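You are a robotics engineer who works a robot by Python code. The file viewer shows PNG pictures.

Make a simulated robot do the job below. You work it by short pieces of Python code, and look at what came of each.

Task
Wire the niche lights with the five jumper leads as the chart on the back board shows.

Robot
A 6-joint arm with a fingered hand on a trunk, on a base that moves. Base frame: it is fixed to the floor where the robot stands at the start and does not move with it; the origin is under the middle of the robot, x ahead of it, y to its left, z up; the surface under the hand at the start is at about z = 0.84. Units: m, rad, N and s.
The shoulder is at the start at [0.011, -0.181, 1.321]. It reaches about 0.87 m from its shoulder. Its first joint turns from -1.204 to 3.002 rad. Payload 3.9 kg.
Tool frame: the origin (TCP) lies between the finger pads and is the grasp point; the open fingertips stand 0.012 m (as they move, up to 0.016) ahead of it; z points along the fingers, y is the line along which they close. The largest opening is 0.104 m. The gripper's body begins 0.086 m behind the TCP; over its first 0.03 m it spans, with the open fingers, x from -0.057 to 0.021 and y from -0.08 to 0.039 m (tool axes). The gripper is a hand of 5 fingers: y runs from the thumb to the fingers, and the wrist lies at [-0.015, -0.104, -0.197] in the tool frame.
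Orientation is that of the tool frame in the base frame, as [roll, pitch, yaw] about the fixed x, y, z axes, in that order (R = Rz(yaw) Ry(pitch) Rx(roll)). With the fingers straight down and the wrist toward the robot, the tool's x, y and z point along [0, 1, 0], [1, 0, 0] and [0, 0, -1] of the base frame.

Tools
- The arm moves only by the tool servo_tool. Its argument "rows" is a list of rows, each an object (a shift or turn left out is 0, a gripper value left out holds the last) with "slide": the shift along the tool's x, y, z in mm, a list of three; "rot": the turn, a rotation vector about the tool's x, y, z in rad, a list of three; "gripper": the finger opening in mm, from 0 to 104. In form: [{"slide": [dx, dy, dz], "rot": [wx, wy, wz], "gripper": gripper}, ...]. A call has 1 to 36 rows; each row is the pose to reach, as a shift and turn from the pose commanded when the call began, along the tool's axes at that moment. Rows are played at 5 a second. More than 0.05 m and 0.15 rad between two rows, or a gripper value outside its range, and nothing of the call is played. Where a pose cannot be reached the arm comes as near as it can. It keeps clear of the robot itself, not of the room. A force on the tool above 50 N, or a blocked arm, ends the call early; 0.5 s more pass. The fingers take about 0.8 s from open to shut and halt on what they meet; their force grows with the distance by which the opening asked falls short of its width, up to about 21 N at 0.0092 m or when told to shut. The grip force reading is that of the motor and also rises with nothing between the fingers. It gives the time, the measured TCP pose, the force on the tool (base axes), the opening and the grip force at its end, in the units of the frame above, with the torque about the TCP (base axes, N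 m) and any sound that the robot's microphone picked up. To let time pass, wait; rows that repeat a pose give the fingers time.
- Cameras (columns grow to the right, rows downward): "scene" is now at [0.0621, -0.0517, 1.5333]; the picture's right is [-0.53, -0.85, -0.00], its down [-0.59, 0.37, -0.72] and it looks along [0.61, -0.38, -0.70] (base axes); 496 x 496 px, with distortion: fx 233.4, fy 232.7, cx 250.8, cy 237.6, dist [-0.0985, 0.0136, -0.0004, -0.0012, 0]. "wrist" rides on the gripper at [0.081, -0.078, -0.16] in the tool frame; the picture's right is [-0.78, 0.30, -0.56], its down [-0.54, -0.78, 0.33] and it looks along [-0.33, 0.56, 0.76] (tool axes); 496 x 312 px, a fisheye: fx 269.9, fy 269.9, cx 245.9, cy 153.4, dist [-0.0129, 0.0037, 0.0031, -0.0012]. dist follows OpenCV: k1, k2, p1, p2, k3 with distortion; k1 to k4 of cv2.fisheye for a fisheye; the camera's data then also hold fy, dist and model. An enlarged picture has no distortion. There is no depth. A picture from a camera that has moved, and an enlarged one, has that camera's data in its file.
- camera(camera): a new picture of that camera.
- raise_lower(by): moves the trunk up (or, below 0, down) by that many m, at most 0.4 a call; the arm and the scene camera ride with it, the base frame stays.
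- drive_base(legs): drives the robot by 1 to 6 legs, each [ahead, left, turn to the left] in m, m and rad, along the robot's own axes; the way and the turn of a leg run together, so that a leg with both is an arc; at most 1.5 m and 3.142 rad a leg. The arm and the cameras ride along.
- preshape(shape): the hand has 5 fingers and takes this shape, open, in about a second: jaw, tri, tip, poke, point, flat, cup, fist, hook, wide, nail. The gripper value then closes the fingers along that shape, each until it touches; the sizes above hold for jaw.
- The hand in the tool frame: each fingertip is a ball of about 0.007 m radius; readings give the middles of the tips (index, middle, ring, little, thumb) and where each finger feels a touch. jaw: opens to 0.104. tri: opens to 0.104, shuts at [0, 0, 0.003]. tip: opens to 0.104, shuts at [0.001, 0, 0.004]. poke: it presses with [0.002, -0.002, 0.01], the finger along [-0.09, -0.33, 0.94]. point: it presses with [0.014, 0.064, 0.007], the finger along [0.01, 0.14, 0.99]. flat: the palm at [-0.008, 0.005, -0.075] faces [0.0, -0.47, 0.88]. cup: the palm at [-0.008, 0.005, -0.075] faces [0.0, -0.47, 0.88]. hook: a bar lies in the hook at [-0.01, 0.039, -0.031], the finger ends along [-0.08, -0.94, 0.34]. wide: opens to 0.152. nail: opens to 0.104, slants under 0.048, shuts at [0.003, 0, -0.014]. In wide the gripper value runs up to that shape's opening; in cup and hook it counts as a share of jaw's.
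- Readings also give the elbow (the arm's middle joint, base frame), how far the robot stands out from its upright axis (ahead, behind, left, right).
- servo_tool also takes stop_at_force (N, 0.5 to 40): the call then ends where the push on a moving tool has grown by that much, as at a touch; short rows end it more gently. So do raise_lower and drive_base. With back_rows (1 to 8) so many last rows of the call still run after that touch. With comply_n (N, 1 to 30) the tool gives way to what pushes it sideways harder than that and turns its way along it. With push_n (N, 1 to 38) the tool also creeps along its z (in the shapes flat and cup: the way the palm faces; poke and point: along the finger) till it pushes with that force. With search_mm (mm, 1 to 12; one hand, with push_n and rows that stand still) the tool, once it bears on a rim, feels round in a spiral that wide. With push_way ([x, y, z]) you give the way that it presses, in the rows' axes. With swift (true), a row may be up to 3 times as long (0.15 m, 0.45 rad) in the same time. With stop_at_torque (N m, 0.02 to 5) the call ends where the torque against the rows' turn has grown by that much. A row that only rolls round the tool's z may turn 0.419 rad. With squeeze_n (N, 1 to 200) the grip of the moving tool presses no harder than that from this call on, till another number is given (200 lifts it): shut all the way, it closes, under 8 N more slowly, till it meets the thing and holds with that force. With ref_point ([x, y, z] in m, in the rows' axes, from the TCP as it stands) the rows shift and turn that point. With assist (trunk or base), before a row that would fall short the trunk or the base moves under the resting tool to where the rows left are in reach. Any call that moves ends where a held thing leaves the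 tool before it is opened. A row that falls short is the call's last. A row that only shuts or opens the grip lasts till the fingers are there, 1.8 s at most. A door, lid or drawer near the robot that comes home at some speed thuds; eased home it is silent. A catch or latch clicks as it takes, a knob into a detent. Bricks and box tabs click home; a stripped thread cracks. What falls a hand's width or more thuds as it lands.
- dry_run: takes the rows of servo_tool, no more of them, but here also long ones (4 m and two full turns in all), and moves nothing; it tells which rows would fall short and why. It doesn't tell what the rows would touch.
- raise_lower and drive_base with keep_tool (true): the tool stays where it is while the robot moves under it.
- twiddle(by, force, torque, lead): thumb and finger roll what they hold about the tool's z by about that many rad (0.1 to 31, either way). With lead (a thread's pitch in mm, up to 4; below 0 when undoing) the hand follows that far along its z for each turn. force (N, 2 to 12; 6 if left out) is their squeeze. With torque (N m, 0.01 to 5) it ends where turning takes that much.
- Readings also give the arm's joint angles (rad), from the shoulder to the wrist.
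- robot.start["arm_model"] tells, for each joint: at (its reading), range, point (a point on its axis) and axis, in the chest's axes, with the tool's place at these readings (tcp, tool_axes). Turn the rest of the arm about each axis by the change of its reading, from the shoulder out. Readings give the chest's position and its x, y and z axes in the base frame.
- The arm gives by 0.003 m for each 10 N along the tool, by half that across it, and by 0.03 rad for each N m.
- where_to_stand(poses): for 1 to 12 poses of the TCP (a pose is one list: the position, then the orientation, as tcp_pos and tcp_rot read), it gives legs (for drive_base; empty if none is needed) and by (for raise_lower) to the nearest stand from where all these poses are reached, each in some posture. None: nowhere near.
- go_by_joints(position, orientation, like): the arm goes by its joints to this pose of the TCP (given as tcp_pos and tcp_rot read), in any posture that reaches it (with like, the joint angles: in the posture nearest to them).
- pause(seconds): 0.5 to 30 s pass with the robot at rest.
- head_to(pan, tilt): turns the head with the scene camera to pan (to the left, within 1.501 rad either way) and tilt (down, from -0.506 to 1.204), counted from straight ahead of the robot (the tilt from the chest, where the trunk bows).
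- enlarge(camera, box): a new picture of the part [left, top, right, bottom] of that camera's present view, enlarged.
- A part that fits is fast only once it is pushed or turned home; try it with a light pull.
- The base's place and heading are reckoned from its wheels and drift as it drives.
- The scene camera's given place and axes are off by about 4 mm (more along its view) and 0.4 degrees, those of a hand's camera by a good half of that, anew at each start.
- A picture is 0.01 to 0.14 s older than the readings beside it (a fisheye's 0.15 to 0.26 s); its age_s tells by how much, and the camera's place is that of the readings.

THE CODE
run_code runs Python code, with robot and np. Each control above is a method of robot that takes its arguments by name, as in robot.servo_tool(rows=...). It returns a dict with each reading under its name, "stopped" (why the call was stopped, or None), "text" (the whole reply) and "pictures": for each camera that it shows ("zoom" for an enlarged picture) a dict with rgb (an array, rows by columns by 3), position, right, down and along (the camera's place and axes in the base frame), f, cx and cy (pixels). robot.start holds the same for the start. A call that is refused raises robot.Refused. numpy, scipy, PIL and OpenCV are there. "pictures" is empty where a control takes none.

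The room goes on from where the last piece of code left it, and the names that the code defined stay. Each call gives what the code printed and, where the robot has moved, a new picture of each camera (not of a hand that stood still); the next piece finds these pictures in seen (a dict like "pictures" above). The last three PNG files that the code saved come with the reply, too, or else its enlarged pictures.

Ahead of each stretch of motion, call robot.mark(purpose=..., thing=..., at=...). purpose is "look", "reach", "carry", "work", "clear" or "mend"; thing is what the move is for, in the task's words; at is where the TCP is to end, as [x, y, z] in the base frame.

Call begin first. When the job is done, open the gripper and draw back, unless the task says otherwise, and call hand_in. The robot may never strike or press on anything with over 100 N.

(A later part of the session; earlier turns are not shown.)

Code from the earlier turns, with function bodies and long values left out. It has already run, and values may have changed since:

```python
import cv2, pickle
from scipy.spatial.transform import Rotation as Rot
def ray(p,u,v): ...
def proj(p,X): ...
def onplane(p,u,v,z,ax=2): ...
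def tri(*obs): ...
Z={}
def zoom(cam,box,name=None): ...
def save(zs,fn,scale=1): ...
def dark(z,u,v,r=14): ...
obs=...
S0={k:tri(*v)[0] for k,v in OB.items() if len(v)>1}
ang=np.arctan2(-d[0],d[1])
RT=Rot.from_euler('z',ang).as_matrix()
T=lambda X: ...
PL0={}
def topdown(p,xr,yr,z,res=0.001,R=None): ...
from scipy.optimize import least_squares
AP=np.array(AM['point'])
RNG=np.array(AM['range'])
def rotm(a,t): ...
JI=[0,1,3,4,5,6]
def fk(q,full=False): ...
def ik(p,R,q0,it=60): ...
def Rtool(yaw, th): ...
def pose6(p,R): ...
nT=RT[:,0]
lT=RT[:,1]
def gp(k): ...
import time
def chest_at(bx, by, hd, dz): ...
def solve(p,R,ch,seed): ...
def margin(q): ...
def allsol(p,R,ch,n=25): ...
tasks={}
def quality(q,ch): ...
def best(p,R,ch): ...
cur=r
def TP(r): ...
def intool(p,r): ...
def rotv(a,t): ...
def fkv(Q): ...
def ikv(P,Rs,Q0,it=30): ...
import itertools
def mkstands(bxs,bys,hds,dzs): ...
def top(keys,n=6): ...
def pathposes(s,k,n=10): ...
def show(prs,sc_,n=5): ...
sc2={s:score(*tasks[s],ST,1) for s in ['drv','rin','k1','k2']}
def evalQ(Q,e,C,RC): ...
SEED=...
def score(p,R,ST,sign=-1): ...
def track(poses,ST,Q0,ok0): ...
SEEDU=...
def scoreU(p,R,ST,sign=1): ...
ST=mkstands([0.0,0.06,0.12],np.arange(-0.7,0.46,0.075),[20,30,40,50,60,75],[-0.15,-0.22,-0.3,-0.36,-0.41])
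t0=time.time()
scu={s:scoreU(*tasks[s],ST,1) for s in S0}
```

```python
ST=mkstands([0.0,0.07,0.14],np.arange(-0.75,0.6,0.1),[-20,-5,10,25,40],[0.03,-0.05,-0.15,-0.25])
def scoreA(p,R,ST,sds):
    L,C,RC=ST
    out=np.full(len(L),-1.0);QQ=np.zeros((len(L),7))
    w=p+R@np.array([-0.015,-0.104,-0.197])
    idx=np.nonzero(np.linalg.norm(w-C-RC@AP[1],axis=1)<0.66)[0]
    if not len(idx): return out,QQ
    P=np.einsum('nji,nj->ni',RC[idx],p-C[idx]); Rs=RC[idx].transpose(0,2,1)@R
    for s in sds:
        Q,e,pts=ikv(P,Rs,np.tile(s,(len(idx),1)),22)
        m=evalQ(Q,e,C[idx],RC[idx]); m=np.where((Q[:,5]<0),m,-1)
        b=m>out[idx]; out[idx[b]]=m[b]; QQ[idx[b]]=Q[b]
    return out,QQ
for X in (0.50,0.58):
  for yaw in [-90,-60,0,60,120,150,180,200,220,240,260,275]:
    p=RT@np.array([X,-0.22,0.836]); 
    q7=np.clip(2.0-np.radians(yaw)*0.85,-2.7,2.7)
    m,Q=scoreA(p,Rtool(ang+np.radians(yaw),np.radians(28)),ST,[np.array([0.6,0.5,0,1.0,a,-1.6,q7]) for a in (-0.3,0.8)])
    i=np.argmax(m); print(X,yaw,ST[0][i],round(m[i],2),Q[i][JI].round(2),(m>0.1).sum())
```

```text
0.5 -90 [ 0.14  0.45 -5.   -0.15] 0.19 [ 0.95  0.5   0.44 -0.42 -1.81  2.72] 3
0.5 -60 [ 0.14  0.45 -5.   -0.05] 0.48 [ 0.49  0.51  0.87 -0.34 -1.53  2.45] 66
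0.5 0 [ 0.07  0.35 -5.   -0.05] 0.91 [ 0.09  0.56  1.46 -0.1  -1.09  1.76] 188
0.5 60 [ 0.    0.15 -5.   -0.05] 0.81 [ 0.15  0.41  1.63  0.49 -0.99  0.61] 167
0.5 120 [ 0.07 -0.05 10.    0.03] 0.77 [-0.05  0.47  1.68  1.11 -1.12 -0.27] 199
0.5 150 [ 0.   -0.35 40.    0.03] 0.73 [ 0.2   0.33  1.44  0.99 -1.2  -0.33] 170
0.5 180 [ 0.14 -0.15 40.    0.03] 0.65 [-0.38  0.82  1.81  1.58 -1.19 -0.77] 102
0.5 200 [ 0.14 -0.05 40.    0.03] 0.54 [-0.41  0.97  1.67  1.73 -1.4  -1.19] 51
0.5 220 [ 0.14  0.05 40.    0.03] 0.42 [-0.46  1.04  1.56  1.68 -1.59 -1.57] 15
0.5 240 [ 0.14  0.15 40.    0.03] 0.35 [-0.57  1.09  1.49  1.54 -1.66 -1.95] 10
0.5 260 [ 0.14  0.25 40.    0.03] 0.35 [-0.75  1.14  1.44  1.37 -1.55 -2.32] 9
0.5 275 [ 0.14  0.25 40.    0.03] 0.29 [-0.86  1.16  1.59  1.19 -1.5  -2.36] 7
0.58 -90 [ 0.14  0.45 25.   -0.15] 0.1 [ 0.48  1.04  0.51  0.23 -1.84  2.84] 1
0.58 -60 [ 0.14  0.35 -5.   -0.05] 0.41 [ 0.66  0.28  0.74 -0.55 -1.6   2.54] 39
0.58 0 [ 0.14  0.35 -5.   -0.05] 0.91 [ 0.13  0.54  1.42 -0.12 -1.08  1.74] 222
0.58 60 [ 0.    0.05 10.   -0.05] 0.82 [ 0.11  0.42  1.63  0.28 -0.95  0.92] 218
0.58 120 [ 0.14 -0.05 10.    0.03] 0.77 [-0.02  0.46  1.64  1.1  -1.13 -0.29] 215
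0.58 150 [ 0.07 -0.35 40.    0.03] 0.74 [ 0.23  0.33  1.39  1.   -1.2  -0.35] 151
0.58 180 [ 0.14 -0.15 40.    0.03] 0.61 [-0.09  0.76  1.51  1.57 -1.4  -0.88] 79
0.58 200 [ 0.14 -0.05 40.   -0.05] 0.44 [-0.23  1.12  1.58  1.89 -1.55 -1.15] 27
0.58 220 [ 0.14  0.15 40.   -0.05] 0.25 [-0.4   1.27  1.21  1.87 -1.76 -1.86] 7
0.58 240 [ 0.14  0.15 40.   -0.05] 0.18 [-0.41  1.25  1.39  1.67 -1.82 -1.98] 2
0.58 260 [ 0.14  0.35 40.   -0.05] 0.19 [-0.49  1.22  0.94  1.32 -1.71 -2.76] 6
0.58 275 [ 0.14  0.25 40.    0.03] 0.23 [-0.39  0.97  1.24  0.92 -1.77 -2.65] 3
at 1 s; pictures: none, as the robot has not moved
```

```python
th=np.radians(28)
for s in S0: tasks[s]=(S0[s]-0.010*nT,Rtool(ang,th))
for k in PL0: tasks[k]=(gp(k)[0],Rtool(gp(k)[1],th))
ST=mkstands([0.11,0.14],np.arange(-0.1,0.61,0.05),[-30,-20,-10,0,10,20],[0.03,0,-0.05,-0.1,-0.15,-0.2])
for sign in (-1,1):
    for yaw in [-85,-100,-115,-130]:
        p=RT@np.array([0.512,-0.22,0.836])
        m,Q=score(p,Rtool(ang+np.radians(yaw),th),ST,sign)
        i=np.argmax(m); print(sign,yaw,ST[0][i],round(m[i],2),Q[i][JI].round(2),(m>0.1).sum())
    sc_={s:score(*tasks[s],ST,sign) for s in ['drv','rin','rout','sin']}
    show([('drv','k1')],sc_,4);show([('rin','k2')],sc_,4);show([('rout','w1')],sc_,3);show([('rout','w1'),('sin','w2')],sc_,3)
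pts=np.array([(415,388),(380,393),(340,392),(305,387),(275,391),(255,401),(246,420),(252,438),(270,444),(300,445),(345,449),(385,445),(406,440)])
print('black cord',np.linalg.norm(np.diff(pts,axis=0),axis=1).sum())
```

```text
-1 -85 [  0.14   0.4  -10.    -0.1 ] 0.24 [ 0.89  0.32  0.49 -0.5  -1.77  2.76] 24
-1 -100 [ 0.14  0.45 10.   -0.15] 0.08 [ 0.78  0.8   0.48 -0.09 -1.93  2.88] 0
-1 -115 [  0.11  -0.1  -30.     0.03] -1.0 [0. 0. 0. 0. 0. 0.] 0
-1 -130 [  0.11  -0.1  -30.     0.03] -1.0 [0. 0. 0. 0. 0. 0.] 0
[('drv', 'k1')]
    [ 0.14  0.4  10.   -0.1 ] 0.13 [ 0.76  0.39  0.82 -0.38 -1.16  1.77] [ 0.69  0.69  0.55 -0.16 -1.81  2.81]
    [ 0.14  0.35  0.   -0.1 ] 0.12 [ 0.92  0.11  0.6  -0.62 -1.09  1.83] [ 0.82  0.42  0.56 -0.38 -1.86  2.82]
    [ 0.11  0.4  20.   -0.1 ] 0.12 [ 0.68  0.59  0.82 -0.24 -1.17  1.84] [ 0.58  0.85  0.51  0.03 -1.78  2.85]
    [ 0.14  0.4   0.   -0.15] 0.11 [ 0.99  0.2   0.64 -0.52 -1.13  1.71] [ 1.    0.5   0.36 -0.43 -1.78  2.74]
[('rin', 'k2')]
[('rout', 'w1')]
    [ 0.14  0.1   0.   -0.15] 0.35 [ 0.91  0.    0.81 -0.67 -1.3   1.78] [ 0.8   0.45  0.73 -0.48 -1.58  2.3 ]
    [ 0.14  0.1  10.   -0.05] 0.35 [ 0.71  0.18  0.82 -0.59 -1.19  1.95] [ 0.59  0.59  0.61 -0.3  -1.42  2.49]
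    [ 0.14  0.05 10.   -0.05] 0.35 [ 0.71  0.09  0.82 -0.67 -1.23  1.99] [ 0.48  0.54  0.85 -0.3  -1.58  2.52]
[('rout', 'w1'), ('sin', 'w2')]
    [ 0.14  0.1   0.   -0.15] 0.35 [ 0.91  0.    0.81 -0.67 -1.3   1.78] [ 0.8   0.45  0.73 -0.48 -1.58  2.3 ]
    [ 0.14  0.1  10.   -0.05] 0.35 [ 0.71  0.18  0.82 -0.59 -1.19  1.95] [ 0.59  0.59  0.61 -0.3  -1.42  2.49]
    [ 0.14  0.05 10.   -0.05] 0.35 [ 0.71  0.09  0.82 -0.67 -1.23  1.99] [ 0.48  0.54  0.85 -0.3  -1.58  2.52]
1 -85 [  0.14   0.2  -20.     0.03] 0.2 [ 0.76 -0.    0.61  2.48  1.81 -0.28] 18
1 -100 [  0.14   0.2  -10.     0.03] 0.1 [ 0.81  0.19  0.47  2.76  1.88 -0.02] 1
1 -115 [  0.14   0.25 -10.    -0.05] 0.01 [1.01 0.32 0.3  2.86 1.98 0.07] 0
1 -130 [  0.11  -0.1  -30.     0.03] -1.0 [0. 0. 0. 0. 0. 0.] 0
[('drv', 'k1')]
    [ 0.14  0.35  0.   -0.05] 0.09 [ 0.92  0.28  0.65  2.7   1.06 -1.47] [ 0.93  0.57  0.36  2.76  1.71 -0.43]
    [0.14 0.25 0.   0.  ] 0.05 [ 0.94  0.1   0.51  2.48  1.03 -1.25] [ 0.69  0.43  0.7   2.82  1.89 -0.3 ]
    [ 0.14  0.3   0.   -0.05] 0.02 [ 0.87  0.2   0.77  2.64  1.16 -1.44] [ 0.71  0.53  0.77  2.84  1.95 -0.42]
    [ 0.14  0.4   0.   -0.15] 0.02 [ 0.97  0.4   0.84  2.84  1.25 -1.66] [ 0.94  0.69  0.62  2.76  1.91 -0.63]
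[('rin', 'k2')]
[('rout', 'w1')]
    [  0.14   0.05 -10.    -0.1 ] 0.29 [ 1.01 -0.1   0.68  2.45  1.22 -1.43] [ 0.89  0.34  0.76  2.57  1.59 -0.97]
    [  0.14   0.1  -10.    -0.15] 0.27 [ 1.03 -0.01  0.8   2.55  1.29 -1.57] [ 1.01  0.42  0.66  2.59  1.55 -1.05]
    [  0.14   0.1  -10.    -0.2 ] 0.25 [ 1.07 -0.01  0.9   2.57  1.4  -1.64] [ 1.01  0.43  0.82  2.59  1.68 -1.15]
[('rout', 'w1'), ('sin', 'w2')]
    [  0.14   0.   -10.    -0.1 ] 0.22 [ 1.02 -0.18  0.67  2.37  1.26 -1.36] [ 0.79  0.27  0.97  2.54  1.72 -0.98]
    [  0.14   0.05 -10.    -0.15] 0.19 [ 1.01 -0.1   0.85  2.48  1.35 -1.53] [ 0.88  0.36  0.94  2.58  1.72 -1.07]
    [  0.14   0.1  -10.    -0.2 ] 0.16 [ 1.07 -0.01  0.9   2.57  1.4  -1.64] [ 1.01  0.43  0.82  2.59  1.68 -1.15]
black cord 359.3011014669499
at 1 s; pictures: none, as the robot has not moved
```

```python
ST=mkstands([0.15],np.arange(0.3,0.56,0.025),[-5,0,5,10,15,20],np.arange(-0.2,-0.04,0.025))
sd=score(*tasks['drv'],ST,-1)
m1,Q1=track(pathposes('drv','k1'),ST,sd[1],sd[0])
m2,Q2=score(RT@np.array([0.512,-0.225,0.836]),Rtool(ang+np.radians(-97),th),ST,-1)
m=np.minimum(m1,m2+0.03)
for i in np.argsort(-m)[:10]: print(ST[0][i],round(m1[i],2),round(m2[i],2),Q1[i][JI].round(2),sd[1][i][JI].round(2))
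b=ST[0][np.argmax(m)]
ch=chest_at(b[0],b[1],np.radians(b[2]),b[3])
p,y=gp('k1'); R=Rtool(y,th)
for h in (0.12,0.08,0.05,0.0):
    q,e=solve(p+np.array([0,0,h])-R[:,0]*0,R,ch,Q1[np.argmax(m)]); print(h,q,e)
q1,e=solve(p+np.array([0,0,0.07]),R,ch,Q1[np.argmax(m)])
q0=np.array(cur['joint angles'])
for t in np.linspace(0,1,9):
    pc,Rc,pts,_=fk(q0+(q1-q0)*t,True); W=lambda x:T(ch[0]+ch[1]@x)
    print(round(t,2),'tcp',W(pc),'cam',W(pc+Rc@np.array([0.081,-0.078,-0.16])),'elb',W(pts[2]))
```

```text
[ 0.15   0.425 10.    -0.1  ] 0.16 0.05 [ 0.76  0.71  0.41 -0.19 -1.71  2.78] [ 0.73  0.44  0.84 -0.33 -1.15  1.75]
[ 0.15   0.425  5.    -0.125] 0.07 0.04 [ 0.92  0.63  0.32 -0.34 -1.7   2.75] [ 0.85  0.34  0.77 -0.4  -1.15  1.7 ]
[ 0.15   0.45  15.    -0.125] 0.14 0.03 [ 0.65  0.86  0.48 -0.04 -1.74  2.74] [ 0.64  0.62  0.97 -0.16 -1.23  1.74]
[ 0.15   0.475 15.    -0.175] 0.1 0.02 [ 0.81  0.92  0.36 -0.15 -1.72  2.65] [ 0.7   0.69  0.99 -0.1  -1.29  1.66]
[ 0.15  0.45 10.   -0.15] 0.14 0.01 [ 0.84  0.77  0.4  -0.23 -1.74  2.69] [ 0.78  0.5   0.89 -0.26 -1.23  1.66]
[ 0.15  0.4   5.   -0.1 ] 0.16 0.01 [ 0.79  0.59  0.48 -0.28 -1.77  2.79] [ 0.82  0.3   0.76 -0.45 -1.13  1.76]
[ 0.15   0.4    0.    -0.125] 0.14 0.0 [ 0.93  0.5   0.39 -0.4  -1.76  2.76] [ 0.93  0.2   0.68 -0.52 -1.12  1.72]
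[ 0.15   0.375  0.    -0.075] 0.02 0.03 [ 0.92  0.45  0.27 -0.4  -1.66  2.86] [ 0.9   0.15  0.56 -0.6  -1.02  1.85]
[ 0.15   0.35  -5.    -0.075] -0.0 0.02 [ 0.97  0.32  0.25 -0.48 -1.68  2.9 ] [ 0.99  0.03  0.39 -0.72 -0.97  1.93]
[ 0.15   0.45   5.    -0.175] -0.02 0.02 [ 1.06  0.68  0.23 -0.41 -1.69  2.68] [ 0.92  0.39  0.8  -0.35 -1.22  1.61]
0.12 [ 0.6824  0.8392  0.      0.8485 -0.1116 -2.0071  2.6475] 0.02313456170110742
0.08 [ 0.6594  0.8049  0.      0.7725 -0.1023 -1.9887  2.6982] 2.6450056759350384e-06
0.05 [ 0.6664  0.7738  0.      0.6836 -0.1152 -1.9074  2.7293] 3.4573174264124265e-06
0.0 [ 0.7594  0.7141  0.      0.4099 -0.1886 -1.7075  2.7796] 4.3016594483133985e-08
0.0 tcp [ 0.6225 -0.1586  1.1984] cam [ 0.5316 -0.0921  1.3584] elb [ 0.2874 -0.068   1.2229]
0.12 tcp [ 0.6261 -0.1768  1.1562] cam [ 0.585  -0.1103  1.3354] elb [ 0.3053 -0.0614  1.2006]
0.25 tcp [ 0.6296 -0.192   1.1124] cam [ 0.6345 -0.1408  1.3011] elb [ 0.3222 -0.0524  1.1784]
0.38 tcp [ 0.6311 -0.2058  1.0675] cam [ 0.6711 -0.1792  1.2571] elb [ 0.3379 -0.0412  1.1563]
0.5 tcp [ 0.6279 -0.2188  1.0228] cam [ 0.6893 -0.2178  1.2084] elb [ 0.3524 -0.0276  1.1347]
0.62 tcp [ 0.6181 -0.2303  0.9808] cam [ 0.6885 -0.2482  1.1624] elb [ 0.3655 -0.012   1.1137]
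0.75 tcp [ 0.6015 -0.2388  0.9452] cam [ 0.6737 -0.263   1.1253] elb [0.3772 0.0057 1.0934]
0.88 tcp [ 0.5802 -0.242   0.9195] cam [ 0.6532 -0.2571  1.1003] elb [0.3874 0.0252 1.0741]
1.0 tcp [ 0.5579 -0.2377  0.906 ] cam [ 0.6354 -0.2284  1.0853] elb [0.396  0.0465 1.0558]
at 1 s; pictures: none, as the robot has not moved
```

```python
def brief(r):
    p,R=TP(r)
    print('t',r['time_s'],'stop',r['stopped'],'tcp',p,'T',T(p),'rot',r['tcp_rot'],'F',r['wrist_force'],'M',r['wrist_torque'],'open',r['opening'],'gf',r['gripper_force'],'\n q',r['joint angles'],'base',r['robot x, y, heading'],'chest',r['chest position'],'tips',r['fingertips'][0],r['fingertips'][4])
    ex=[l for l in r['text'].split('\n') if not any(l.startswith(k) for k in ['time_s','tcp_','wrist_','opening','gripper_force','shape','fingertips','joint angles','elbow','trunk travel','robot x','stands out','chest ','head pan'])]
    if ex: print(' ',' | '.join(ex))
def leg_to(bx,by,hd,r):
    x,y,h=r['robot x, y, heading']
    g=TO+RT@np.array([bx,by,0]); dh=np.radians(hd)+ang-h
    d=Rot.from_euler('z',-h).as_matrix()@(g-np.array([x,y,0]))
    # arc: chord direction is rotated by half the turn
    k=(dh/2)/np.sin(dh/2) if abs(dh)>1e-4 else 1
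    d=Rot.from_euler('z',-dh/2).as_matrix()@d*k
    return [float(d[0]),float(d[1]),float(dh)]
TO=np.zeros(3)
T=lambda X:RT.T@(np.array(X)-TO)
leg=leg_to(0.15,0.425,10,cur); print(leg)
cur=robot.drive_base(legs=[leg]); brief(cur)
cur=robot.raise_lower(by=-0.11); print(cur['text'])
```

```text
[0.22807875289478635, 0.3910060487949157, -0.029544577234374758]
t 4.2 stop None tcp [ 0.5843 -0.2708  1.2952] T [ 0.6269 -0.1474  1.2952] rot [-3.139, -0.001, 1.549] F [0.3, -0.5, 0.5] M [0.01, -0.02, 0.01] open 0.104 gf 0.2 
 q [0.716, 1.499, 0.0, 1.328, 1.484, -1.618, -0.244] base [0.2399, 0.3998, -0.018] chest [0.2048, 0.3952, 1.3195] tips [0.0011, 0.058, 0.0025] [0.0, -0.0602, 0.0015]
time_s: 6.0
tcp_pos: [0.5927, -0.271, 1.1686]
tcp_rot: [-3.102, 0.002, 1.552]
wrist_force: [-0.2, -0.3, -0.5]
wrist_torque: [0.0, 0.0, 0.02]
opening: 0.104
gripper_force: 0.0
shape: tip
fingertips: [[0.0011, 0.058, 0.0025], [-0.0092, -0.004, -0.0476], [-0.0245, -0.0064, -0.0555], [-0.0359, -0.0084, -0.0608], [0.0, -0.0602, 0.0015]]
joint angles: [0.658, 1.562, 0.0, 1.332, 1.56, -1.564, -0.243]
elbow: [0.2739, -0.1163, 1.2209]
trunk travel left (down, up): [-0.313, 0.145]
robot x, y, heading: [0.2399, 0.3998, -0.018]
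stands out: [0.44, 0.313, 0.288, 0.727]
chest position: [0.2185, 0.3961, 1.2076]
chest axes: [[0.9982, -0.0205, -0.0572], [0.0208, 0.9998, 0.0045], [0.0571, -0.0057, 0.9984]]
head pan, tilt: [-0.564, 0.768]
at 6 s; pictures: scene, wrist
```

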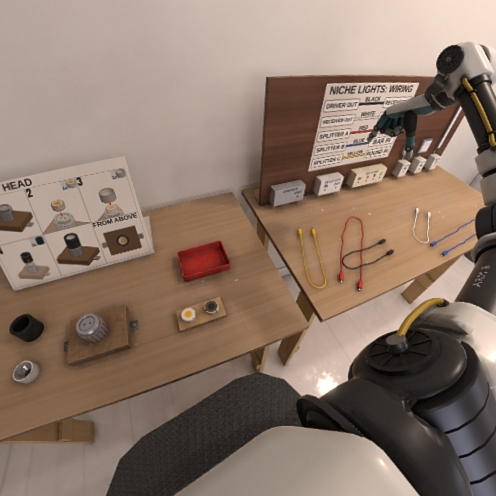

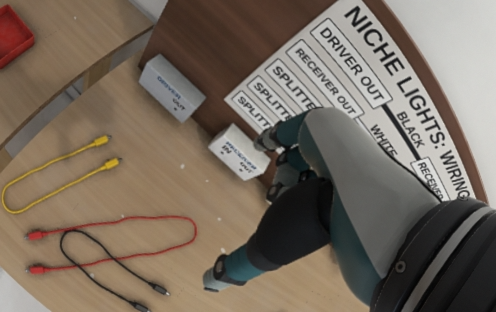

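```python
def zat(cam,X,size=44,pic=None):
    p=pic or seen[cam]; u,v=proj(p,X); H,W=p['rgb'].shape[:2]
    l=min(max(u-size/2,0),W-size); t=min(max(v-size/2,0),H-size)
    return zoom(cam,[round(l),round(t),round(l)+size,round(t)+size])
def mark(z,pts,col=(0,255,0)):
    im=z['rgb'].copy()
    for X in pts:
        u,v=proj(z,X)
        if abs(u)<2000 and abs(v)<2000: cv2.drawMarker(im,(int(round(u)),int(round(v))),col,cv2.MARKER_CROSS,9,1)
    return im
allS=list(S0.values())
z1=zat('scene',(S0['drv']+S0['rout'])/2,60); z2=zat('scene',S0['A'],50); z3=zat('scene',S0['square'],50)
z4=zat('wrist',S0['drv'],60); z5=zat('wrist',S0['rin'],60); z6=zat('wrist',(PL0['k1'][0]+PL0['k2'][1])/2,60); z7=zat('scene',(PL0['k1'][0]+PL0['k2'][1])/2,40)
save([mark(z,allS) for z in (z1,z2,z3)],'a.png'); save([mark(z,allS) for z in (z4,z5)],'b.png')
save([mark(z,list(PL0['k1'])+list(PL0['k2'])) for z in (z6,z7)],'c.png')
```

```text
at 6 s; pictures: a.png, b.png, c.png
```

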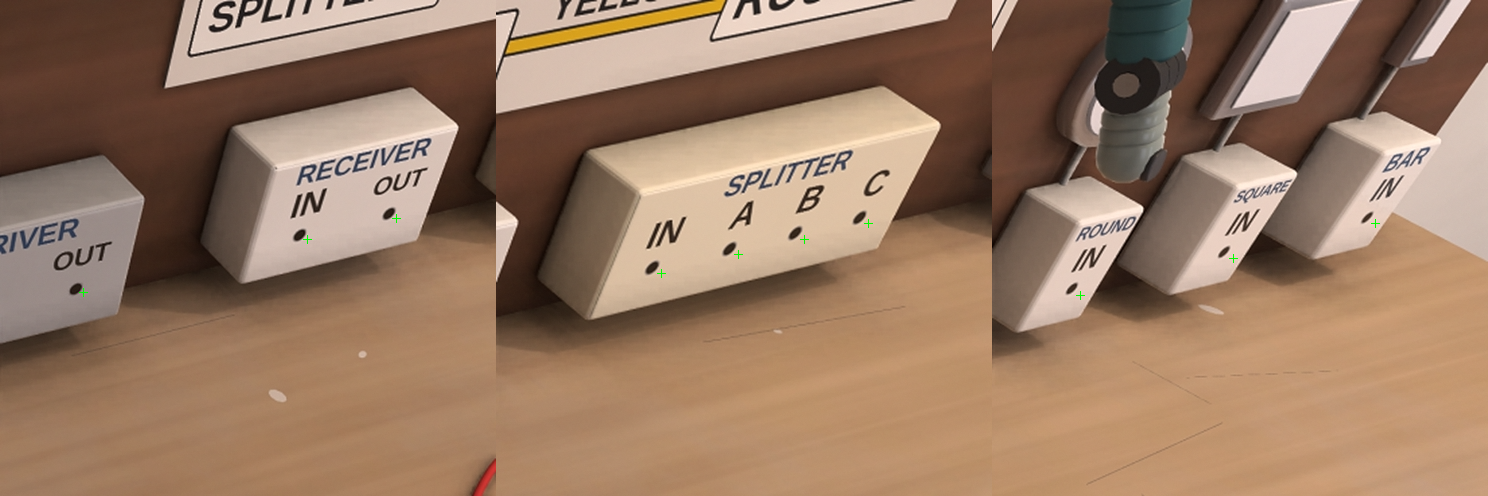

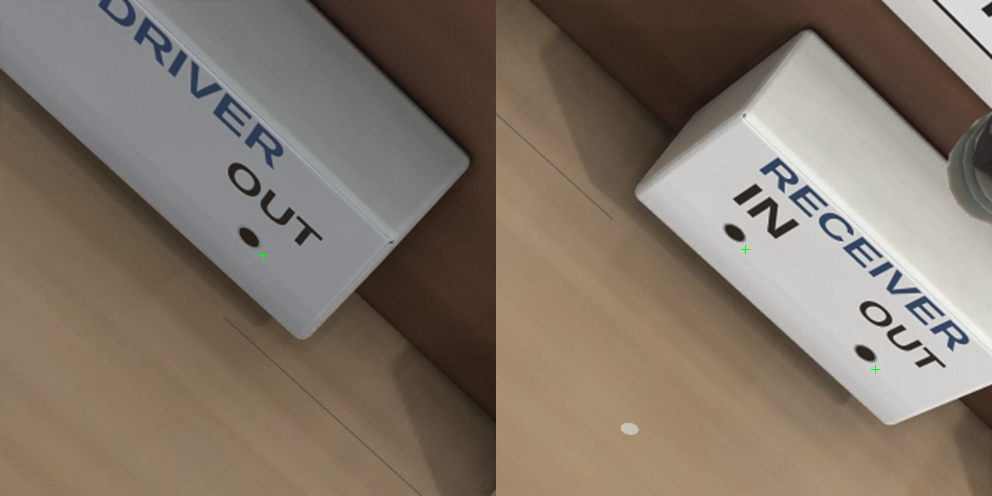

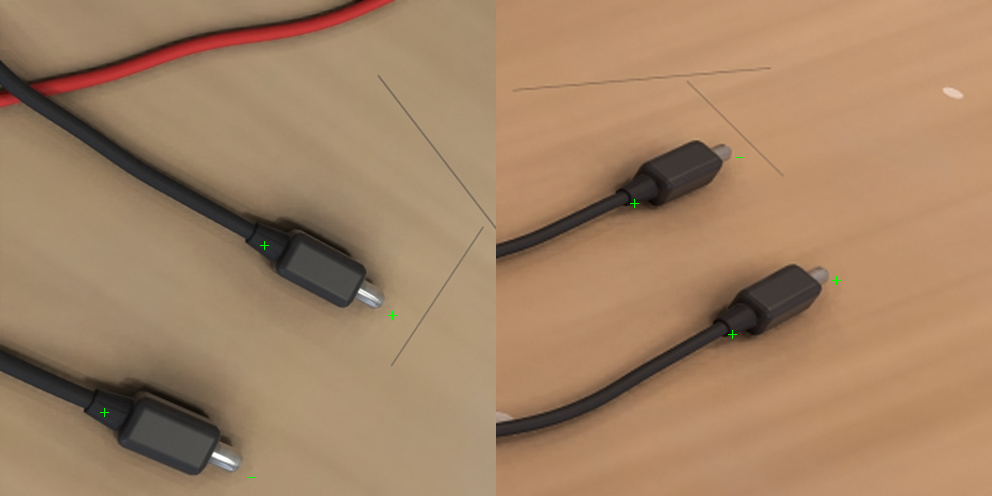

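```python
SN=['drv','rin','rout','sin','A','B','C','round','square','bar']
def slim(z): return {k:v for k,v in z.items() if k!='rgb'}
OBS=[]  # (stand, cam, viewid, pic, name, u, v)
def addobs(stand,cam,z,name,u,v,refine=True,r=14):
    if refine: u,v=dark(z,u,v,r)
    vid=(cam,tuple(np.round(z['position'],4)),tuple(np.round(z['along'],3)))
    OBS.append((stand,cam,vid,slim(z),name,u,v)); return u,v
for k,l in obs.items():
    for n,u,v in l: addobs(0,'scene' if n[0]=='s' else 'wrist',Z[n],k,u,v)
for n,nm,u,v in [('s_rcv','m1',790-496,486),('w_rcv','m1',116,375),('s_spl','m2',1309-992,367),('w_spl','m2',696-496,403),('s_lmp','m3',286,319),('w_lmp','m3',783-496,444)]:
    addobs(0,'scene' if n[0]=='s' else 'wrist',Z[n],nm,u,v,False)
for z,nm,u,v in [(z1,'drv',76,289),(z1,'rin',300,235),(z1,'rout',389,214),(z2,'sin',652-496,268),(z2,'A',729-496,249),(z2,'B',795-496,233),(z2,'C',859-496,217),(z3,'round',1072-992,289),(z3,'square',1224-992,252),(z3,'bar',1367-992,218)]:
    addobs(1,'scene',z,nm,u,v,r=11)
for z,nm,u,v in [(z4,'drv',248,237),(z5,'rin',734-496,232),(z5,'rout',865-496,353)]: addobs(1,'wrist',z,nm,u,v,r=16)
addobs(1,'scene',z1,'m1',362,354,False);addobs(1,'wrist',z5,'m1',629-496,429,False);addobs(1,'scene',z2,'m2',778-496,331,False);addobs(1,'scene',z3,'m3',1212-992,310,False)
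BA=dict(sy={k:(RT.T@S0[k])[1] for k in SN},sz=0.8755,zt=0.830,marks={'m1':(RT.T@[0.7397,-0.3538,0])[:2],'m2':(RT.T@[0.7225,-0.5969,0])[:2],'m3':(RT.T@[0.6697,-0.9443,0])[:2]},
        stands={0:np.array([0,0,ang]),1:np.array([0,0,ang])},cams={'scene':np.zeros(6),'wrist':np.zeros(6)},views={})
SX=0.8445
def corr(p,cam,extra=None):
    e=BA['cams'][cam] if extra is None else extra
    M=np.c_[p['right'],p['down'],p['along']]; U,_,Vt=np.linalg.svd(M); M=U@Vt
    q=dict(p); q['position']=np.array(p['position'])+M@e[:3]; M2=M@Rot.from_rotvec(e[3:]).as_matrix()
    q['right'],q['down'],q['along']=M2.T; return q
def bundle(verbose=True,vp=0.0004,vr=0.001):
    mk=list(BA['marks']); sk=sorted({o[0] for o in OBS}); vk=list({o[2] for o in OBS})
    for s in sk:
        if s not in BA['stands']: BA['stands'][s]=BA['stands'][max(BA['stands'])].copy()
    x0=np.r_[[BA['sy'][k] for k in SN],BA['sz'],BA['zt'],np.ravel([BA['marks'][m] for m in mk]),np.ravel([BA['stands'][s] for s in sk]),BA['cams']['scene'],BA['cams']['wrist'],np.ravel([BA['views'].get(v,np.zeros(6)) for v in vk])]
    Ms=[];Ps=[];D=[]
    for o in OBS:
        p=o[3]; M=np.c_[p['right'],p['down'],p['along']]; U,_,Vt=np.linalg.svd(M); Ms.append(U@Vt); Ps.append(p['position']); D.append([(o[5]-p['cx'])/p['f'],(o[6]-p['cy'])/p['f']])
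    Ms=np.array(Ms);Ps=np.array(Ps);D=np.array(D)
    names=SN+mk; ni=np.array([names.index(o[4]) for o in OBS]); si=np.array([sk.index(o[0]) for o in OBS]); ci=np.array([o[1]=='wrist' for o in OBS]).astype(int); vi=np.array([vk.index(o[2]) for o in OBS])
    sig=np.where(ci==1,0.0005,0.0003)*np.where(ni>=10,1.5,1)
    def un(x):
        i=12; m=x[i:i+2*len(mk)].reshape(-1,2); i+=2*len(mk); s=x[i:i+3*len(sk)].reshape(-1,3); i+=3*len(sk); c=x[i:i+12].reshape(2,6); v=x[i+12:].reshape(-1,6)
        return m,s,c,v
    def f(x,raw=False):
        m,s,c,v=un(x)
        Pt=np.vstack([np.c_[np.full(10,SX),x[:10],np.full(10,x[10])],np.c_[m,np.full(len(m),x[11])]])[ni]
        a=s[si,2]; W=np.c_[np.cos(a)*Pt[:,0]-np.sin(a)*Pt[:,1]+s[si,0],np.sin(a)*Pt[:,0]+np.cos(a)*Pt[:,1]+s[si,1],Pt[:,2]]
        e=c[ci]+v[vi]
        L=np.einsum('nji,nj->ni',Ms,W-Ps)-e[:,:3]; L=Rot.from_rotvec(-e[:,3:]).apply(L)
        r=(L[:,:2]/L[:,2:]-D)
        if raw: return r*L[:,2:]*1000
        return np.r_[(r/sig[:,None]).ravel(),c[0]/[.003,.003,.005,.005,.005,.005],c[1]/[.0018,.0018,.003,.003,.003,.003],(v/[vp,vp,vp,vr,vr,vr]).ravel(),(x[1]+0.1777)/1e-4]
    r=least_squares(f,x0,x_scale=0.001); x=r.x; m,s,c,v=un(x)
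    BA['sy']=dict(zip(SN,x[:10])); BA['sz'],BA['zt']=x[10:12]; BA['marks']=dict(zip(mk,m)); BA['stands'].update(dict(zip(sk,s))); BA['cams']={'scene':c[0],'wrist':c[1]}; BA['views']=dict(zip(vk,v))
    if verbose:
        sd=np.sqrt(np.diag(np.linalg.inv(r.jac.T@r.jac)))
        print('cost',round(2*r.cost,1),'n',len(OBS),'maxres mm',np.abs(f(x,True)).max().round(2),'sz %.4f+-%.4f zt %.4f'%(x[10],sd[10],x[11]),'sy',x[:10]); print(' stand',s[-1],'cams',c*1000,'max view',np.abs(v).max(0)*1000)
def setstand(s):
    global TO,RT,ang,nT,lT,S,STAND
    STAND=s; a=BA['stands'][s]; TO=np.array([a[0],a[1],0]); ang=a[2]; RT=Rot.from_euler('z',ang).as_matrix(); nT=RT[:,0]; lT=RT[:,1]
    S={k:TO+RT@np.array([SX,BA['sy'][k],BA['sz']]) for k in SN}
W=lambda x:TO+RT@np.array(x,float)
bundle(); setstand(1)
zw=corr(z6,'wrist'); zs=corr(z7,'scene')
for nm,a,b in [('k1 tip',(382,301),(730-496,150)),('k1 tail',(250,236),(619-496,198)),('k2 tip',(240,463),(827-496,272)),('k2 tail',(89,403),(718-496,329))]:
    X,e=tri((zw,*a),(zs,*b)); print(nm,X,T(X),e)
print('base in T',T(cur['robot x, y, heading'][:2]+[0]),np.degrees(cur['robot x, y, heading'][2]-ang))
```

```text
cost 6.0 n 41 maxres mm 0.34 sz 0.8802+-0.0043 zt 0.8351 sy [-0.0494 -0.1777 -0.2318 -0.3521 -0.3981 -0.4382 -0.4783 -0.636  -0.7564 -0.8769]
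 stand [-0.0015  0.0048 -0.1997] cams [[ 0.5729 -0.5442  1.9227  0.3713  0.2466  2.4154]
 [-0.2644 -0.1416 -0.5344  0.8539 -0.4516 -0.0787]] max view [0.1026 0.0982 0.0372 0.3512 0.4879 0.2377]
k1 tip [ 0.4976 -0.3623  0.8411] [ 0.5619 -0.2608  0.8411] [0.56, 0.56]
k1 tail [ 0.503  -0.3172  0.84  ] [ 0.5583 -0.2155  0.84  ] [0.82, 0.82]
k2 tip [ 0.4518 -0.3424  0.8412] [ 0.5132 -0.2504  0.8412] [0.43, 0.43]
k2 tail [ 0.4557 -0.2971  0.8401] [ 0.508  -0.2052  0.8401] [0.63, 0.63]
base in T [0.1582 0.4351 0.    ] 10.408622427793095
at 6 s; pictures: none, as the robot has not moved
```

```python
from scipy.spatial.transform import Slerp
TIP=np.array([0.0008,0,0.0035])   # middle of the two fingertip balls in the tool frame
def chest(r): return np.array(r['chest position']),Rot.from_matrix(np.array(r['chest axes']).T).as_matrix()
def tcp_for(c,R): return np.array(c)-R@TIP
A=np.array([0.4976,-0.3623,0.841]);B=np.array([0.503,-0.3172,0.841]); d=(A-B)/np.linalg.norm(A-B)
gc=A-0.024*d; gy=np.arctan2(d[1],d[0]); print(np.degrees(gy-ang))
q=np.array([0.76,0.71,0,0.41,-0.19,-1.71,2.78])
for h,dy in [(0.001,0),(0.03,0),(0.05,0),(0.06,5),(0.08,15)]:
    R=Rtool(gy+np.radians(dy),th); q,e=solve(tcp_for(gc+[0,0,h],R),R,chest(cur),q); print(h,q,round(e,5))
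R=Rtool(gy+np.radians(3),th); p=tcp_for(gc+[0,0,0.055],R); q,e=solve(p,R,chest(cur),q)
robot.mark(purpose='reach',thing='black lead, first plug',at=[float(v) for v in gc])
cur=robot.go_by_joints(position=[float(v) for v in p],orientation=pose6(p,R)[3:],like=[float(v) for v in q]); brief(cur)
print(p,pose6(p,R)[3:],q)
CMD=(p,R)
```

```text
-85.38779789575531
0.001 [ 0.6501  0.7855  0.      0.6768 -0.0618 -1.8518  2.7552] 0.0
0.03 [ 0.6255  0.8222  0.      0.7837 -0.0307 -1.9408  2.7344] 0.0
0.05 [ 0.6208  0.8459  0.      0.8396 -0.0175 -1.9932  2.718 ] 1e-05
0.06 [ 0.5144  0.8909  0.      0.9933  0.0587 -2.0071  2.6878] 0.00449
0.08 [ 0.3053  1.0158  0.      1.2526  0.2515 -2.0071  2.6752] 0.00628
t 10.5 stop None tcp [ 0.503  -0.3381  0.8958] T [ 0.5625 -0.236   0.8958] rot [3.138, -0.489, -1.632] F [0.7, 0.9, 1.2] M [0.03, 0.03, 0.02] open 0.104 gf 0.1 
 q [0.541, 0.873, 0.0, 0.963, 0.031, -2.028, 2.705] base [0.2399, 0.3998, -0.018] chest [0.2198, 0.3944, 1.2068] tips [0.0006, 0.0582, 0.0016] [0.0, -0.0602, 0.0015]
[ 0.5006 -0.3361  0.8987] [-3.141592653589793, -0.4886921905584123, -1.6376030687105008] [ 0.5556  0.8708  0.      0.9325  0.027  -2.0071  2.6993]
at 11 s; pictures: scene, wrist
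```

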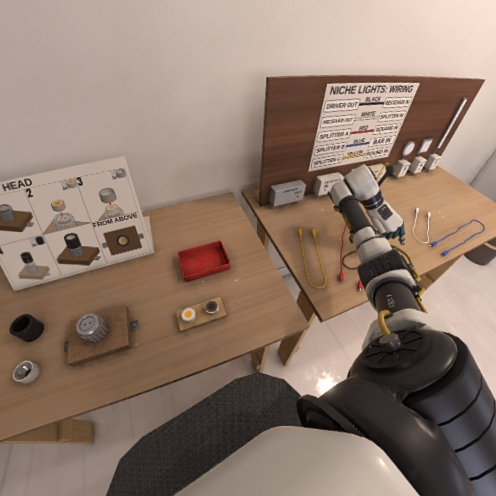

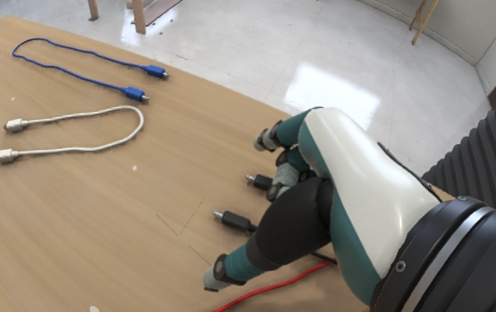

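```python
z8=zat('wrist',gc,64); z9=zat('wrist',W([0.70,-0.305,0.835]),60)
za=zat('wrist',W([0.558,-0.357,0.835]),50); 
zb=zat('scene',W([0.62,-0.33,0.835]),60)
save(mark(corr(z8,'wrist'),[A,B]),'a.png',2); save([z9,za,zb],'b.png')
print(z8['f'],z8['cx'],z8['cy'])
```

```text
1850.3 327.8 -267.0
at 11 s; pictures: a.png, b.png
```

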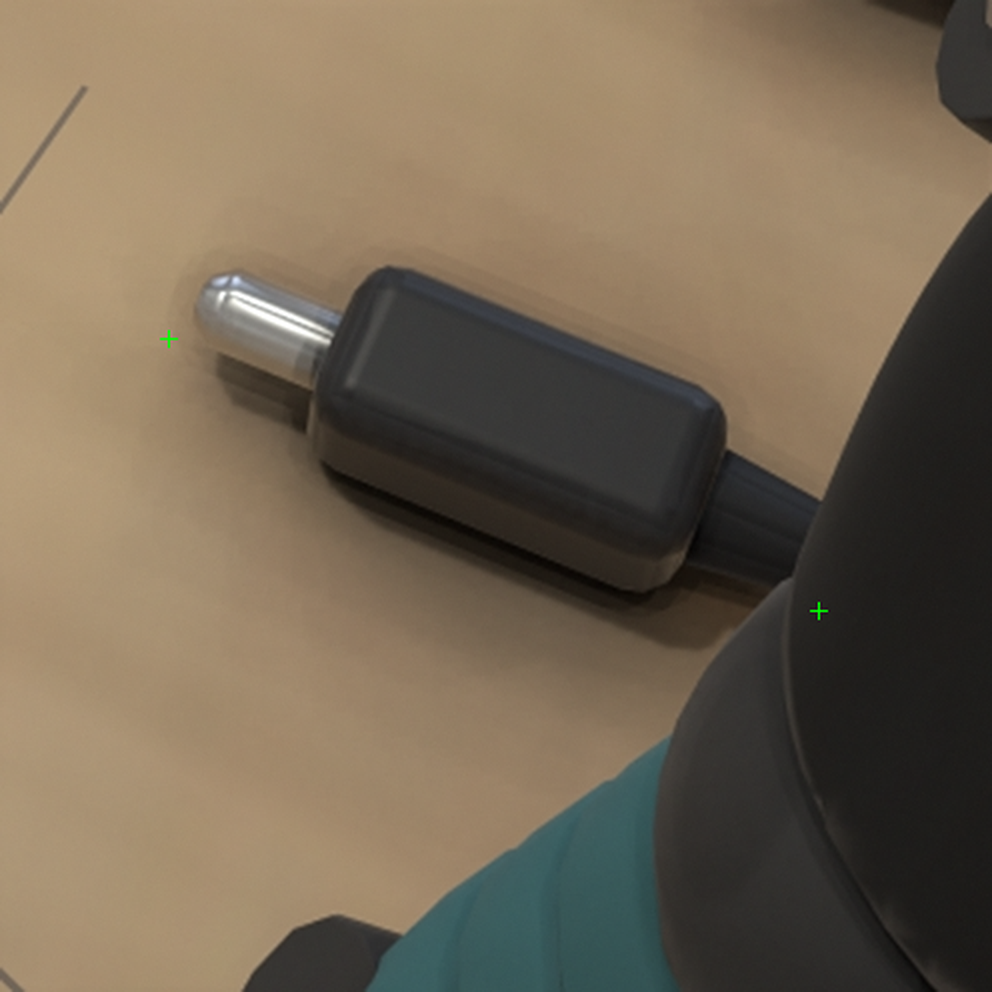

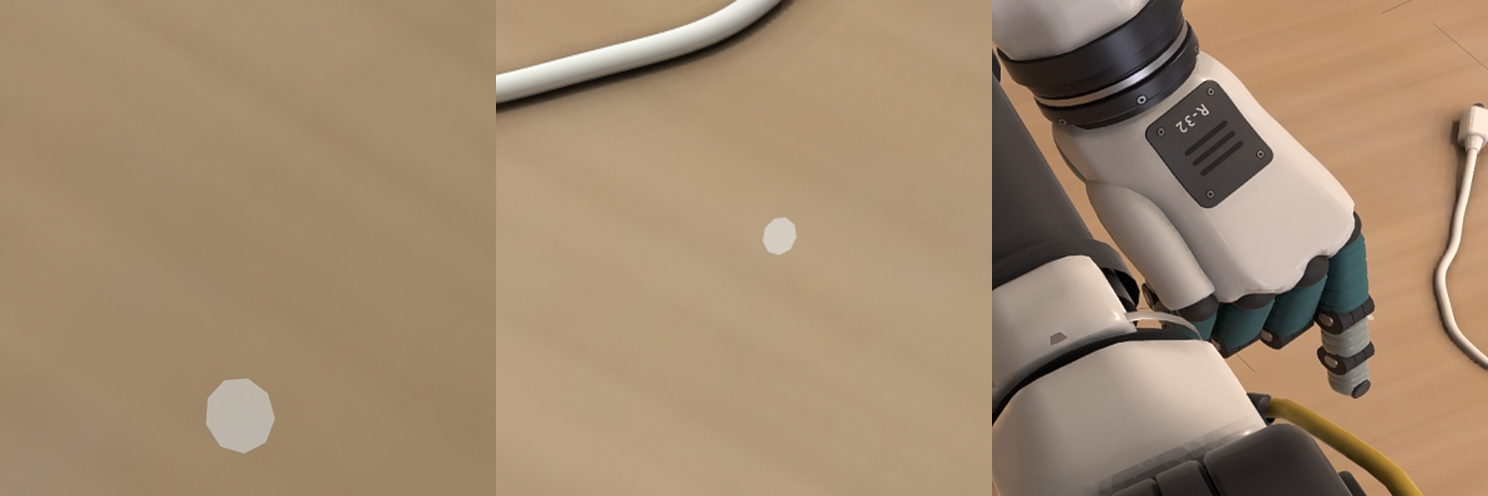

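```python
def bright(z,u,v,r=14):
    zz={'rgb':255-np.repeat(z['rgb'][...,2:3],3,2)}; return dark(zz,u,v,r)
def Wst(s,x):
    a=BA['stands'][s]; return np.array([a[0],a[1],0])+Rot.from_euler('z',a[2]).apply(x)
u4=bright(z9,240,415,50); u5=bright(za,779-496,236,30)
X4=T(onplane(corr(z9,'wrist'),*u4,BA['zt'])); X5=T(onplane(corr(za,'wrist'),*u5,BA['zt']))
BA['marks'].update(m4=X4[:2],m5=X5[:2])
addobs(1,'wrist',z9,'m4',*u4,False); addobs(1,'wrist',za,'m5',*u5,False); addobs(1,'scene',z7,'m5',*bright(z7,952-496,93,16),False)
for nm,X in [('m4',X4),('m5',X5)]:
    u=proj(corr(Z['s_L'],'scene'),Wst(0,X)); uu=bright(Z['s_L'],*u,8); print(u,uu); addobs(0,'scene',Z['s_L'],nm,*uu,False)
for nm,l in {'m6':[(1,'wrist',z8,43,44),(1,'wrist',z6,391,365),(1,'scene',z7,783-496,175),(0,'scene',Z['s_blk'],383,218)],
             'm7':[(1,'wrist',z6,483,227),(1,'scene',z7,687-496,81),(0,'scene',Z['s_blk'],336,114)],
             'm8':[(1,'wrist',z6,378,75),(1,'scene',z7,513-496,90),(0,'scene',Z['s_blk'],148,124)]}.items():
    BA['marks'][nm]=T(onplane(corr(l[0][2],'wrist'),l[0][3],l[0][4],BA['zt']))[:2]
    for s,c,z,u,v in l: addobs(s,c,z,nm,u,v,False)
bundle(); setstand(1)
# plug model: origin = middle of the body, x toward the pin
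from scipy.spatial import ConvexHull
from scipy.ndimage import map_coordinates, gaussian_filter
ii=np.arange(300)+0.5; ph=np.arccos(1-2*ii/300); tt=np.pi*(1+5**.5)*ii
SPH=np.c_[np.cos(tt)*np.sin(ph),np.sin(tt)*np.sin(ph),np.cos(ph)]
DIM=dict(L=0.026,w=0.013,h=0.012,r=0.003,pl=0.009,pr=0.0026)
def parts(D):
    cs=np.array(list(itertools.product([-1,1],[-1,1],[-1,1])))*(np.array([D['L'],D['w'],D['h']])/2-D['r'])
    body=(cs[:,None]+D['r']*SPH[None]).reshape(-1,3)
    a=np.linspace(0,2*np.pi,36,endpoint=False); ring=lambda x,r:np.c_[np.full(36,x),r*np.cos(a),r*np.sin(a)]
    x0=D['L']/2; x1=x0+D['pl']
    pin=np.vstack([ring(x0,D['pr']),ring(x1-0.0017,D['pr']),ring(x1-0.0006,D['pr']*0.76),ring(x1,D['pr']*0.45)])
    return body,pin
def pj(z,X):
    X=X-z['position']; c=np.c_[X@z['right'],X@z['down'],X@z['along']]
    return np.c_[z['cx']+z['f']*c[:,0]/c[:,2],z['cy']+z['f']*c[:,1]/c[:,2]]
def hulls(z,c,R,D):
    out=[]
    for P in parts(D):
        uv=pj(z,c+P@R.T); h=ConvexHull(uv).vertices; out.append((uv[h],h))
    return out
def overlay(z,c,R,D=None,k=2,pts=None):
    D=D or DIM
    im=cv2.resize(z['rgb'],None,fx=k,fy=k,interpolation=cv2.INTER_CUBIC)
    for uv,h in hulls(z,c,R,D): cv2.polylines(im,[np.round(((uv+0.5)*k-0.5)*16).astype(np.int32)],True,(0,255,0),1,cv2.LINE_AA,4)
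    if pts is not None:
        for u,v in pts: cv2.circle(im,(int((u+.5)*k),int((v+.5)*k)),2,(255,0,255),-1)
    return im
def edges(z,c,R,D,rng_=8,step=7,keep=None):
    img=gaussian_filter(z['rgb'].astype(float),(1,1,0)); H=hulls(z,c,R,D); PP=parts(D); out=[]
    for j,(uv,h) in enumerate(H):
        oth=H[1-j][0].astype(np.float32); cen=uv.mean(0); acc=0
        for i in range(len(uv)):
            a,b=uv[i],uv[(i+1)%len(uv)]; L=np.linalg.norm(b-a)
            if L<1e-6: continue
            n=np.array([b[1]-a[1],a[0]-b[0]])/L; n*=np.sign(n@(a-cen))
            while acc<L:
                t=acc/L; acc+=step if j==0 else step*0.5; p=a+(b-a)*t
                if cv2.pointPolygonTest(oth,(float(p[0]),float(p[1])),True)>-5: continue
                if p.min()<rng_+2 or p.max()>493-rng_: continue
                X=PP[j][h[i]]*(1-t)+PP[j][h[(i+1)%len(uv)]]*t
                if keep and not keep(j,X,p): continue
                s=np.arange(-rng_,rng_+.01,0.25); P=p+s[:,None]*n
                I=np.stack([map_coordinates(img[...,k],[P[:,1],P[:,0]],order=1) for k in range(3)],1)
                g=np.linalg.norm(I[6:]-I[:-6],axis=1)*np.exp(-0.5*(s[3:-3]/rng_)**2); k=np.argmax(g)
                if g[k]>5: out.append((j,h[i],h[(i+1)%len(uv)],t,P[k+3],n))
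            acc-=L
    return out
def fitplug(zs,c,R,D=None,sp=(0.003,0.003,0.003),sr=(0.05,0.1,0.1),dims=(),keep=None,rs=(12,8,5,4),PR=None):
    D=dict(D or DIM); c0=np.array(c); R0_=np.array(R); x=np.zeros(6+len(dims)); d0=[D[k] for k in dims]
    if not isinstance(zs,list): zs=[zs]
    def un(x):
        DD=dict(D); DD.update({k:d0[i]+x[6+i] for i,k in enumerate(dims)})
        return c0+R0_@x[:3],R0_@Rot.from_rotvec(x[3:6]).as_matrix(),DD
    for rg in rs:
        cc,RR,DD=un(x); E=[edges(z,cc,RR,DD,rg,keep=keep) for z in zs]
        def f(x):
            cc,RR,DD=un(x); PP=parts(DD); res=[]
            for z,e in zip(zs,E):
                if not e: continue
                X=np.array([PP[j][a]*(1-t)+PP[j][b]*t for j,a,b,t,_,_ in e]); uv=pj(z,cc+X@RR.T)
                r=((uv-np.array([o[4] for o in e]))*np.array([o[5] for o in e])).sum(1)/1.2
                res.append(np.sign(r)*np.sqrt(np.log1p(r*r)))
            return np.r_[np.concatenate(res),x[:3]/sp,x[3:6]/sr,x[6:]/0.002]
        r=least_squares(f,x,x_scale=np.r_[[.001]*3,[.03]*3,[.001]*len(dims)],diff_step=None); x=r.x
    cc,RR,DD=un(x)
    return cc,RR,DD,[[o[4] for o in e] for e in E]
Rz=lambda a:Rot.from_euler('z',a).as_matrix()
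zc=corr(z8,'wrist'); zz=BA['zt']+0.006
A=onplane(zc,197/2,303/2,zz); B=onplane(zc,708/2,510/2,zz); d=(A-B)/np.linalg.norm(A-B); print(np.linalg.norm(A-B))
c,R,D,pts=fitplug(zc,A-0.022*d,Rz(np.arctan2(d[1],d[0])),sp=(.003,.003,1e-5),sr=(1e-4,1e-4,.1),dims=('L','w','h','r','pl','pr'))
print(c,T(c),np.degrees(Rot.from_matrix(R).as_euler('xyz')),{k:round(v*1000,2) for k,v in D.items()})
save(overlay(zc,c,R,D,pts=pts[0]),'a.png')
```

```text
[369.8606 196.0123] (np.float64(368.49732620320856), np.float64(194.66310160427807))
[446.8364 260.2963] (np.float64(444.4748923959828), np.float64(258.56814921090387))
cost 13.7 n 56 maxres mm 0.41 sz 0.8815+-0.0025 zt 0.8365 sy [-0.0498 -0.1777 -0.2317 -0.3516 -0.3975 -0.4375 -0.4774 -0.6346 -0.7547 -0.8749]
 stand [-0.0037  0.0056 -0.2   ] cams [[ 1.3949 -2.9421  1.8054 -2.6521  1.2428  1.7344]
 [-0.9095  0.8912 -1.2079  0.3578 -0.7064  0.0602]] max view [0.093  0.0963 0.0981 0.3632 0.4493 0.1209]
0.035665322831839534
[ 0.499  -0.3393  0.8425] [ 0.5613 -0.2382  0.8425] [ -0.      -0.     -96.2086] {'L': np.float64(26.02), 'w': np.float64(11.97), 'h': np.float64(12.13), 'r': np.float64(3.2), 'pl': np.float64(9.12), 'pr': np.float64(2.5)}
at 11 s; pictures: a.png
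```

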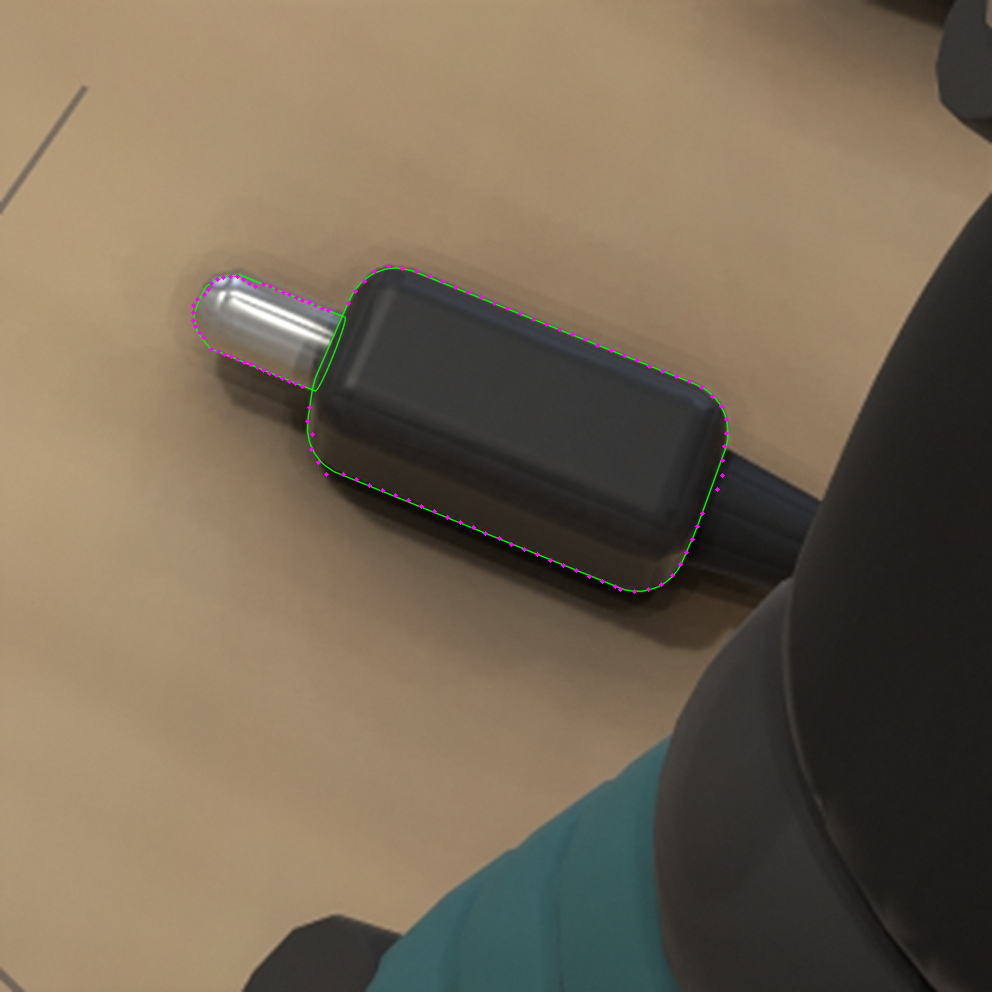

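```python
DIM=dict(L=0.026,w=0.012,h=0.012,r=0.0031,pl=0.009,pr=0.0025)
def rows_of(poses,ref):
    p0,R0_=ref; rows=[]
    for P in poses:
        row={'slide':[float(v) for v in R0_.T@(P[0]-p0)*1000],'rot':[float(v) for v in Rot.from_matrix(R0_.T@P[1]).as_rotvec()]}
        if len(P)>2 and P[2] is not None: row['gripper']=float(P[2])
        rows.append(row)
    return rows
def ease(n):
    t=np.arange(1,n+1)/n; return 0.35*t+0.65*(0.5-0.5*np.cos(np.pi*t))
def line(a,b,n,g=None,ez=True):
    sl=Slerp([0,1],Rot.from_matrix([a[1],b[1]])); ts=ease(n) if ez else np.arange(1,n+1)/n
    return [(a[0]+(b[0]-a[0])*t,sl(min(t,1.0)).as_matrix(),g) for t in ts]
def play(poses,ref=None,show=True,**kw):
    global cur,CMD
    ref=ref or CMD
    cur=robot.servo_tool(rows=rows_of(poses,ref),**kw)
    p,R=TP(cur)
    if show: brief(cur); print('  err mm',(RT.T@(p-poses[-1][0]))*1000,'mrad',RT.T@Rot.from_matrix(R@poses[-1][1].T).as_rotvec()*1000)
    CMD=(p,R) if cur['stopped'] else (poses[-1][0].copy(),poses[-1][1].copy())
    return cur
def tipsW(r):
    p,R=TP(r); return p+np.array([r['fingertips'][0],r['fingertips'][4]])@R.T
plug_c,plug_R=c,R
gy=Rot.from_matrix(R).as_euler('xyz')[2]; Rg=Rtool(gy,th)
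gc=c-0.0015*R[:,0]; gc[2]=BA['zt']+0.007
CMD=TP(cur)
P=line(CMD,(tcp_for(gc+[0,0,0.005],Rg),Rg),6,30)
print(robot.dry_run(rows=rows_of(P,CMD))['text'])
play(P); print(tipsW(cur),gc)
z=zat('wrist',c,80); zc=corr(z,'wrist'); save(overlay(zc,plug_c,plug_R),'a.png')
```

```text
every row is in reach
fingertips at the last pose, as now bent (base frame): [[0.44, -0.329, 0.852], [0.505, -0.305, 0.891], [0.51, -0.287, 0.89], [0.512, -0.275, 0.891], [0.557, -0.342, 0.852]]
t 13.1 stop None tcp [ 0.4976 -0.3341  0.8529] T [ 0.5589 -0.2334  0.8529] rot [-3.138, -0.489, -1.684] F [-0.5, 0.4, 0.0] M [0.0, -0.02, -0.02] open 0.0321 gf 5.0 
 q [0.553, 0.819, 0.0, 0.846, 0.016, -1.944, 2.777] base [0.2399, 0.3998, -0.018] chest [0.2197, 0.3944, 1.2068] tips [-0.0009, 0.0239, 0.0038] [0.0001, -0.0255, 0.0032]
  joints allow a turn about the tool's z of: [0.349, -1.571]
  err mm [-2.0674  1.0121  1.7304] mrad [-0.0239 -3.1867 -3.1556]
[[ 0.4738 -0.3324  0.849 ]
 [ 0.5228 -0.3385  0.8502]] [ 0.4992 -0.3378  0.8435]
at 13 s; pictures: scene, wrist, a.png
```

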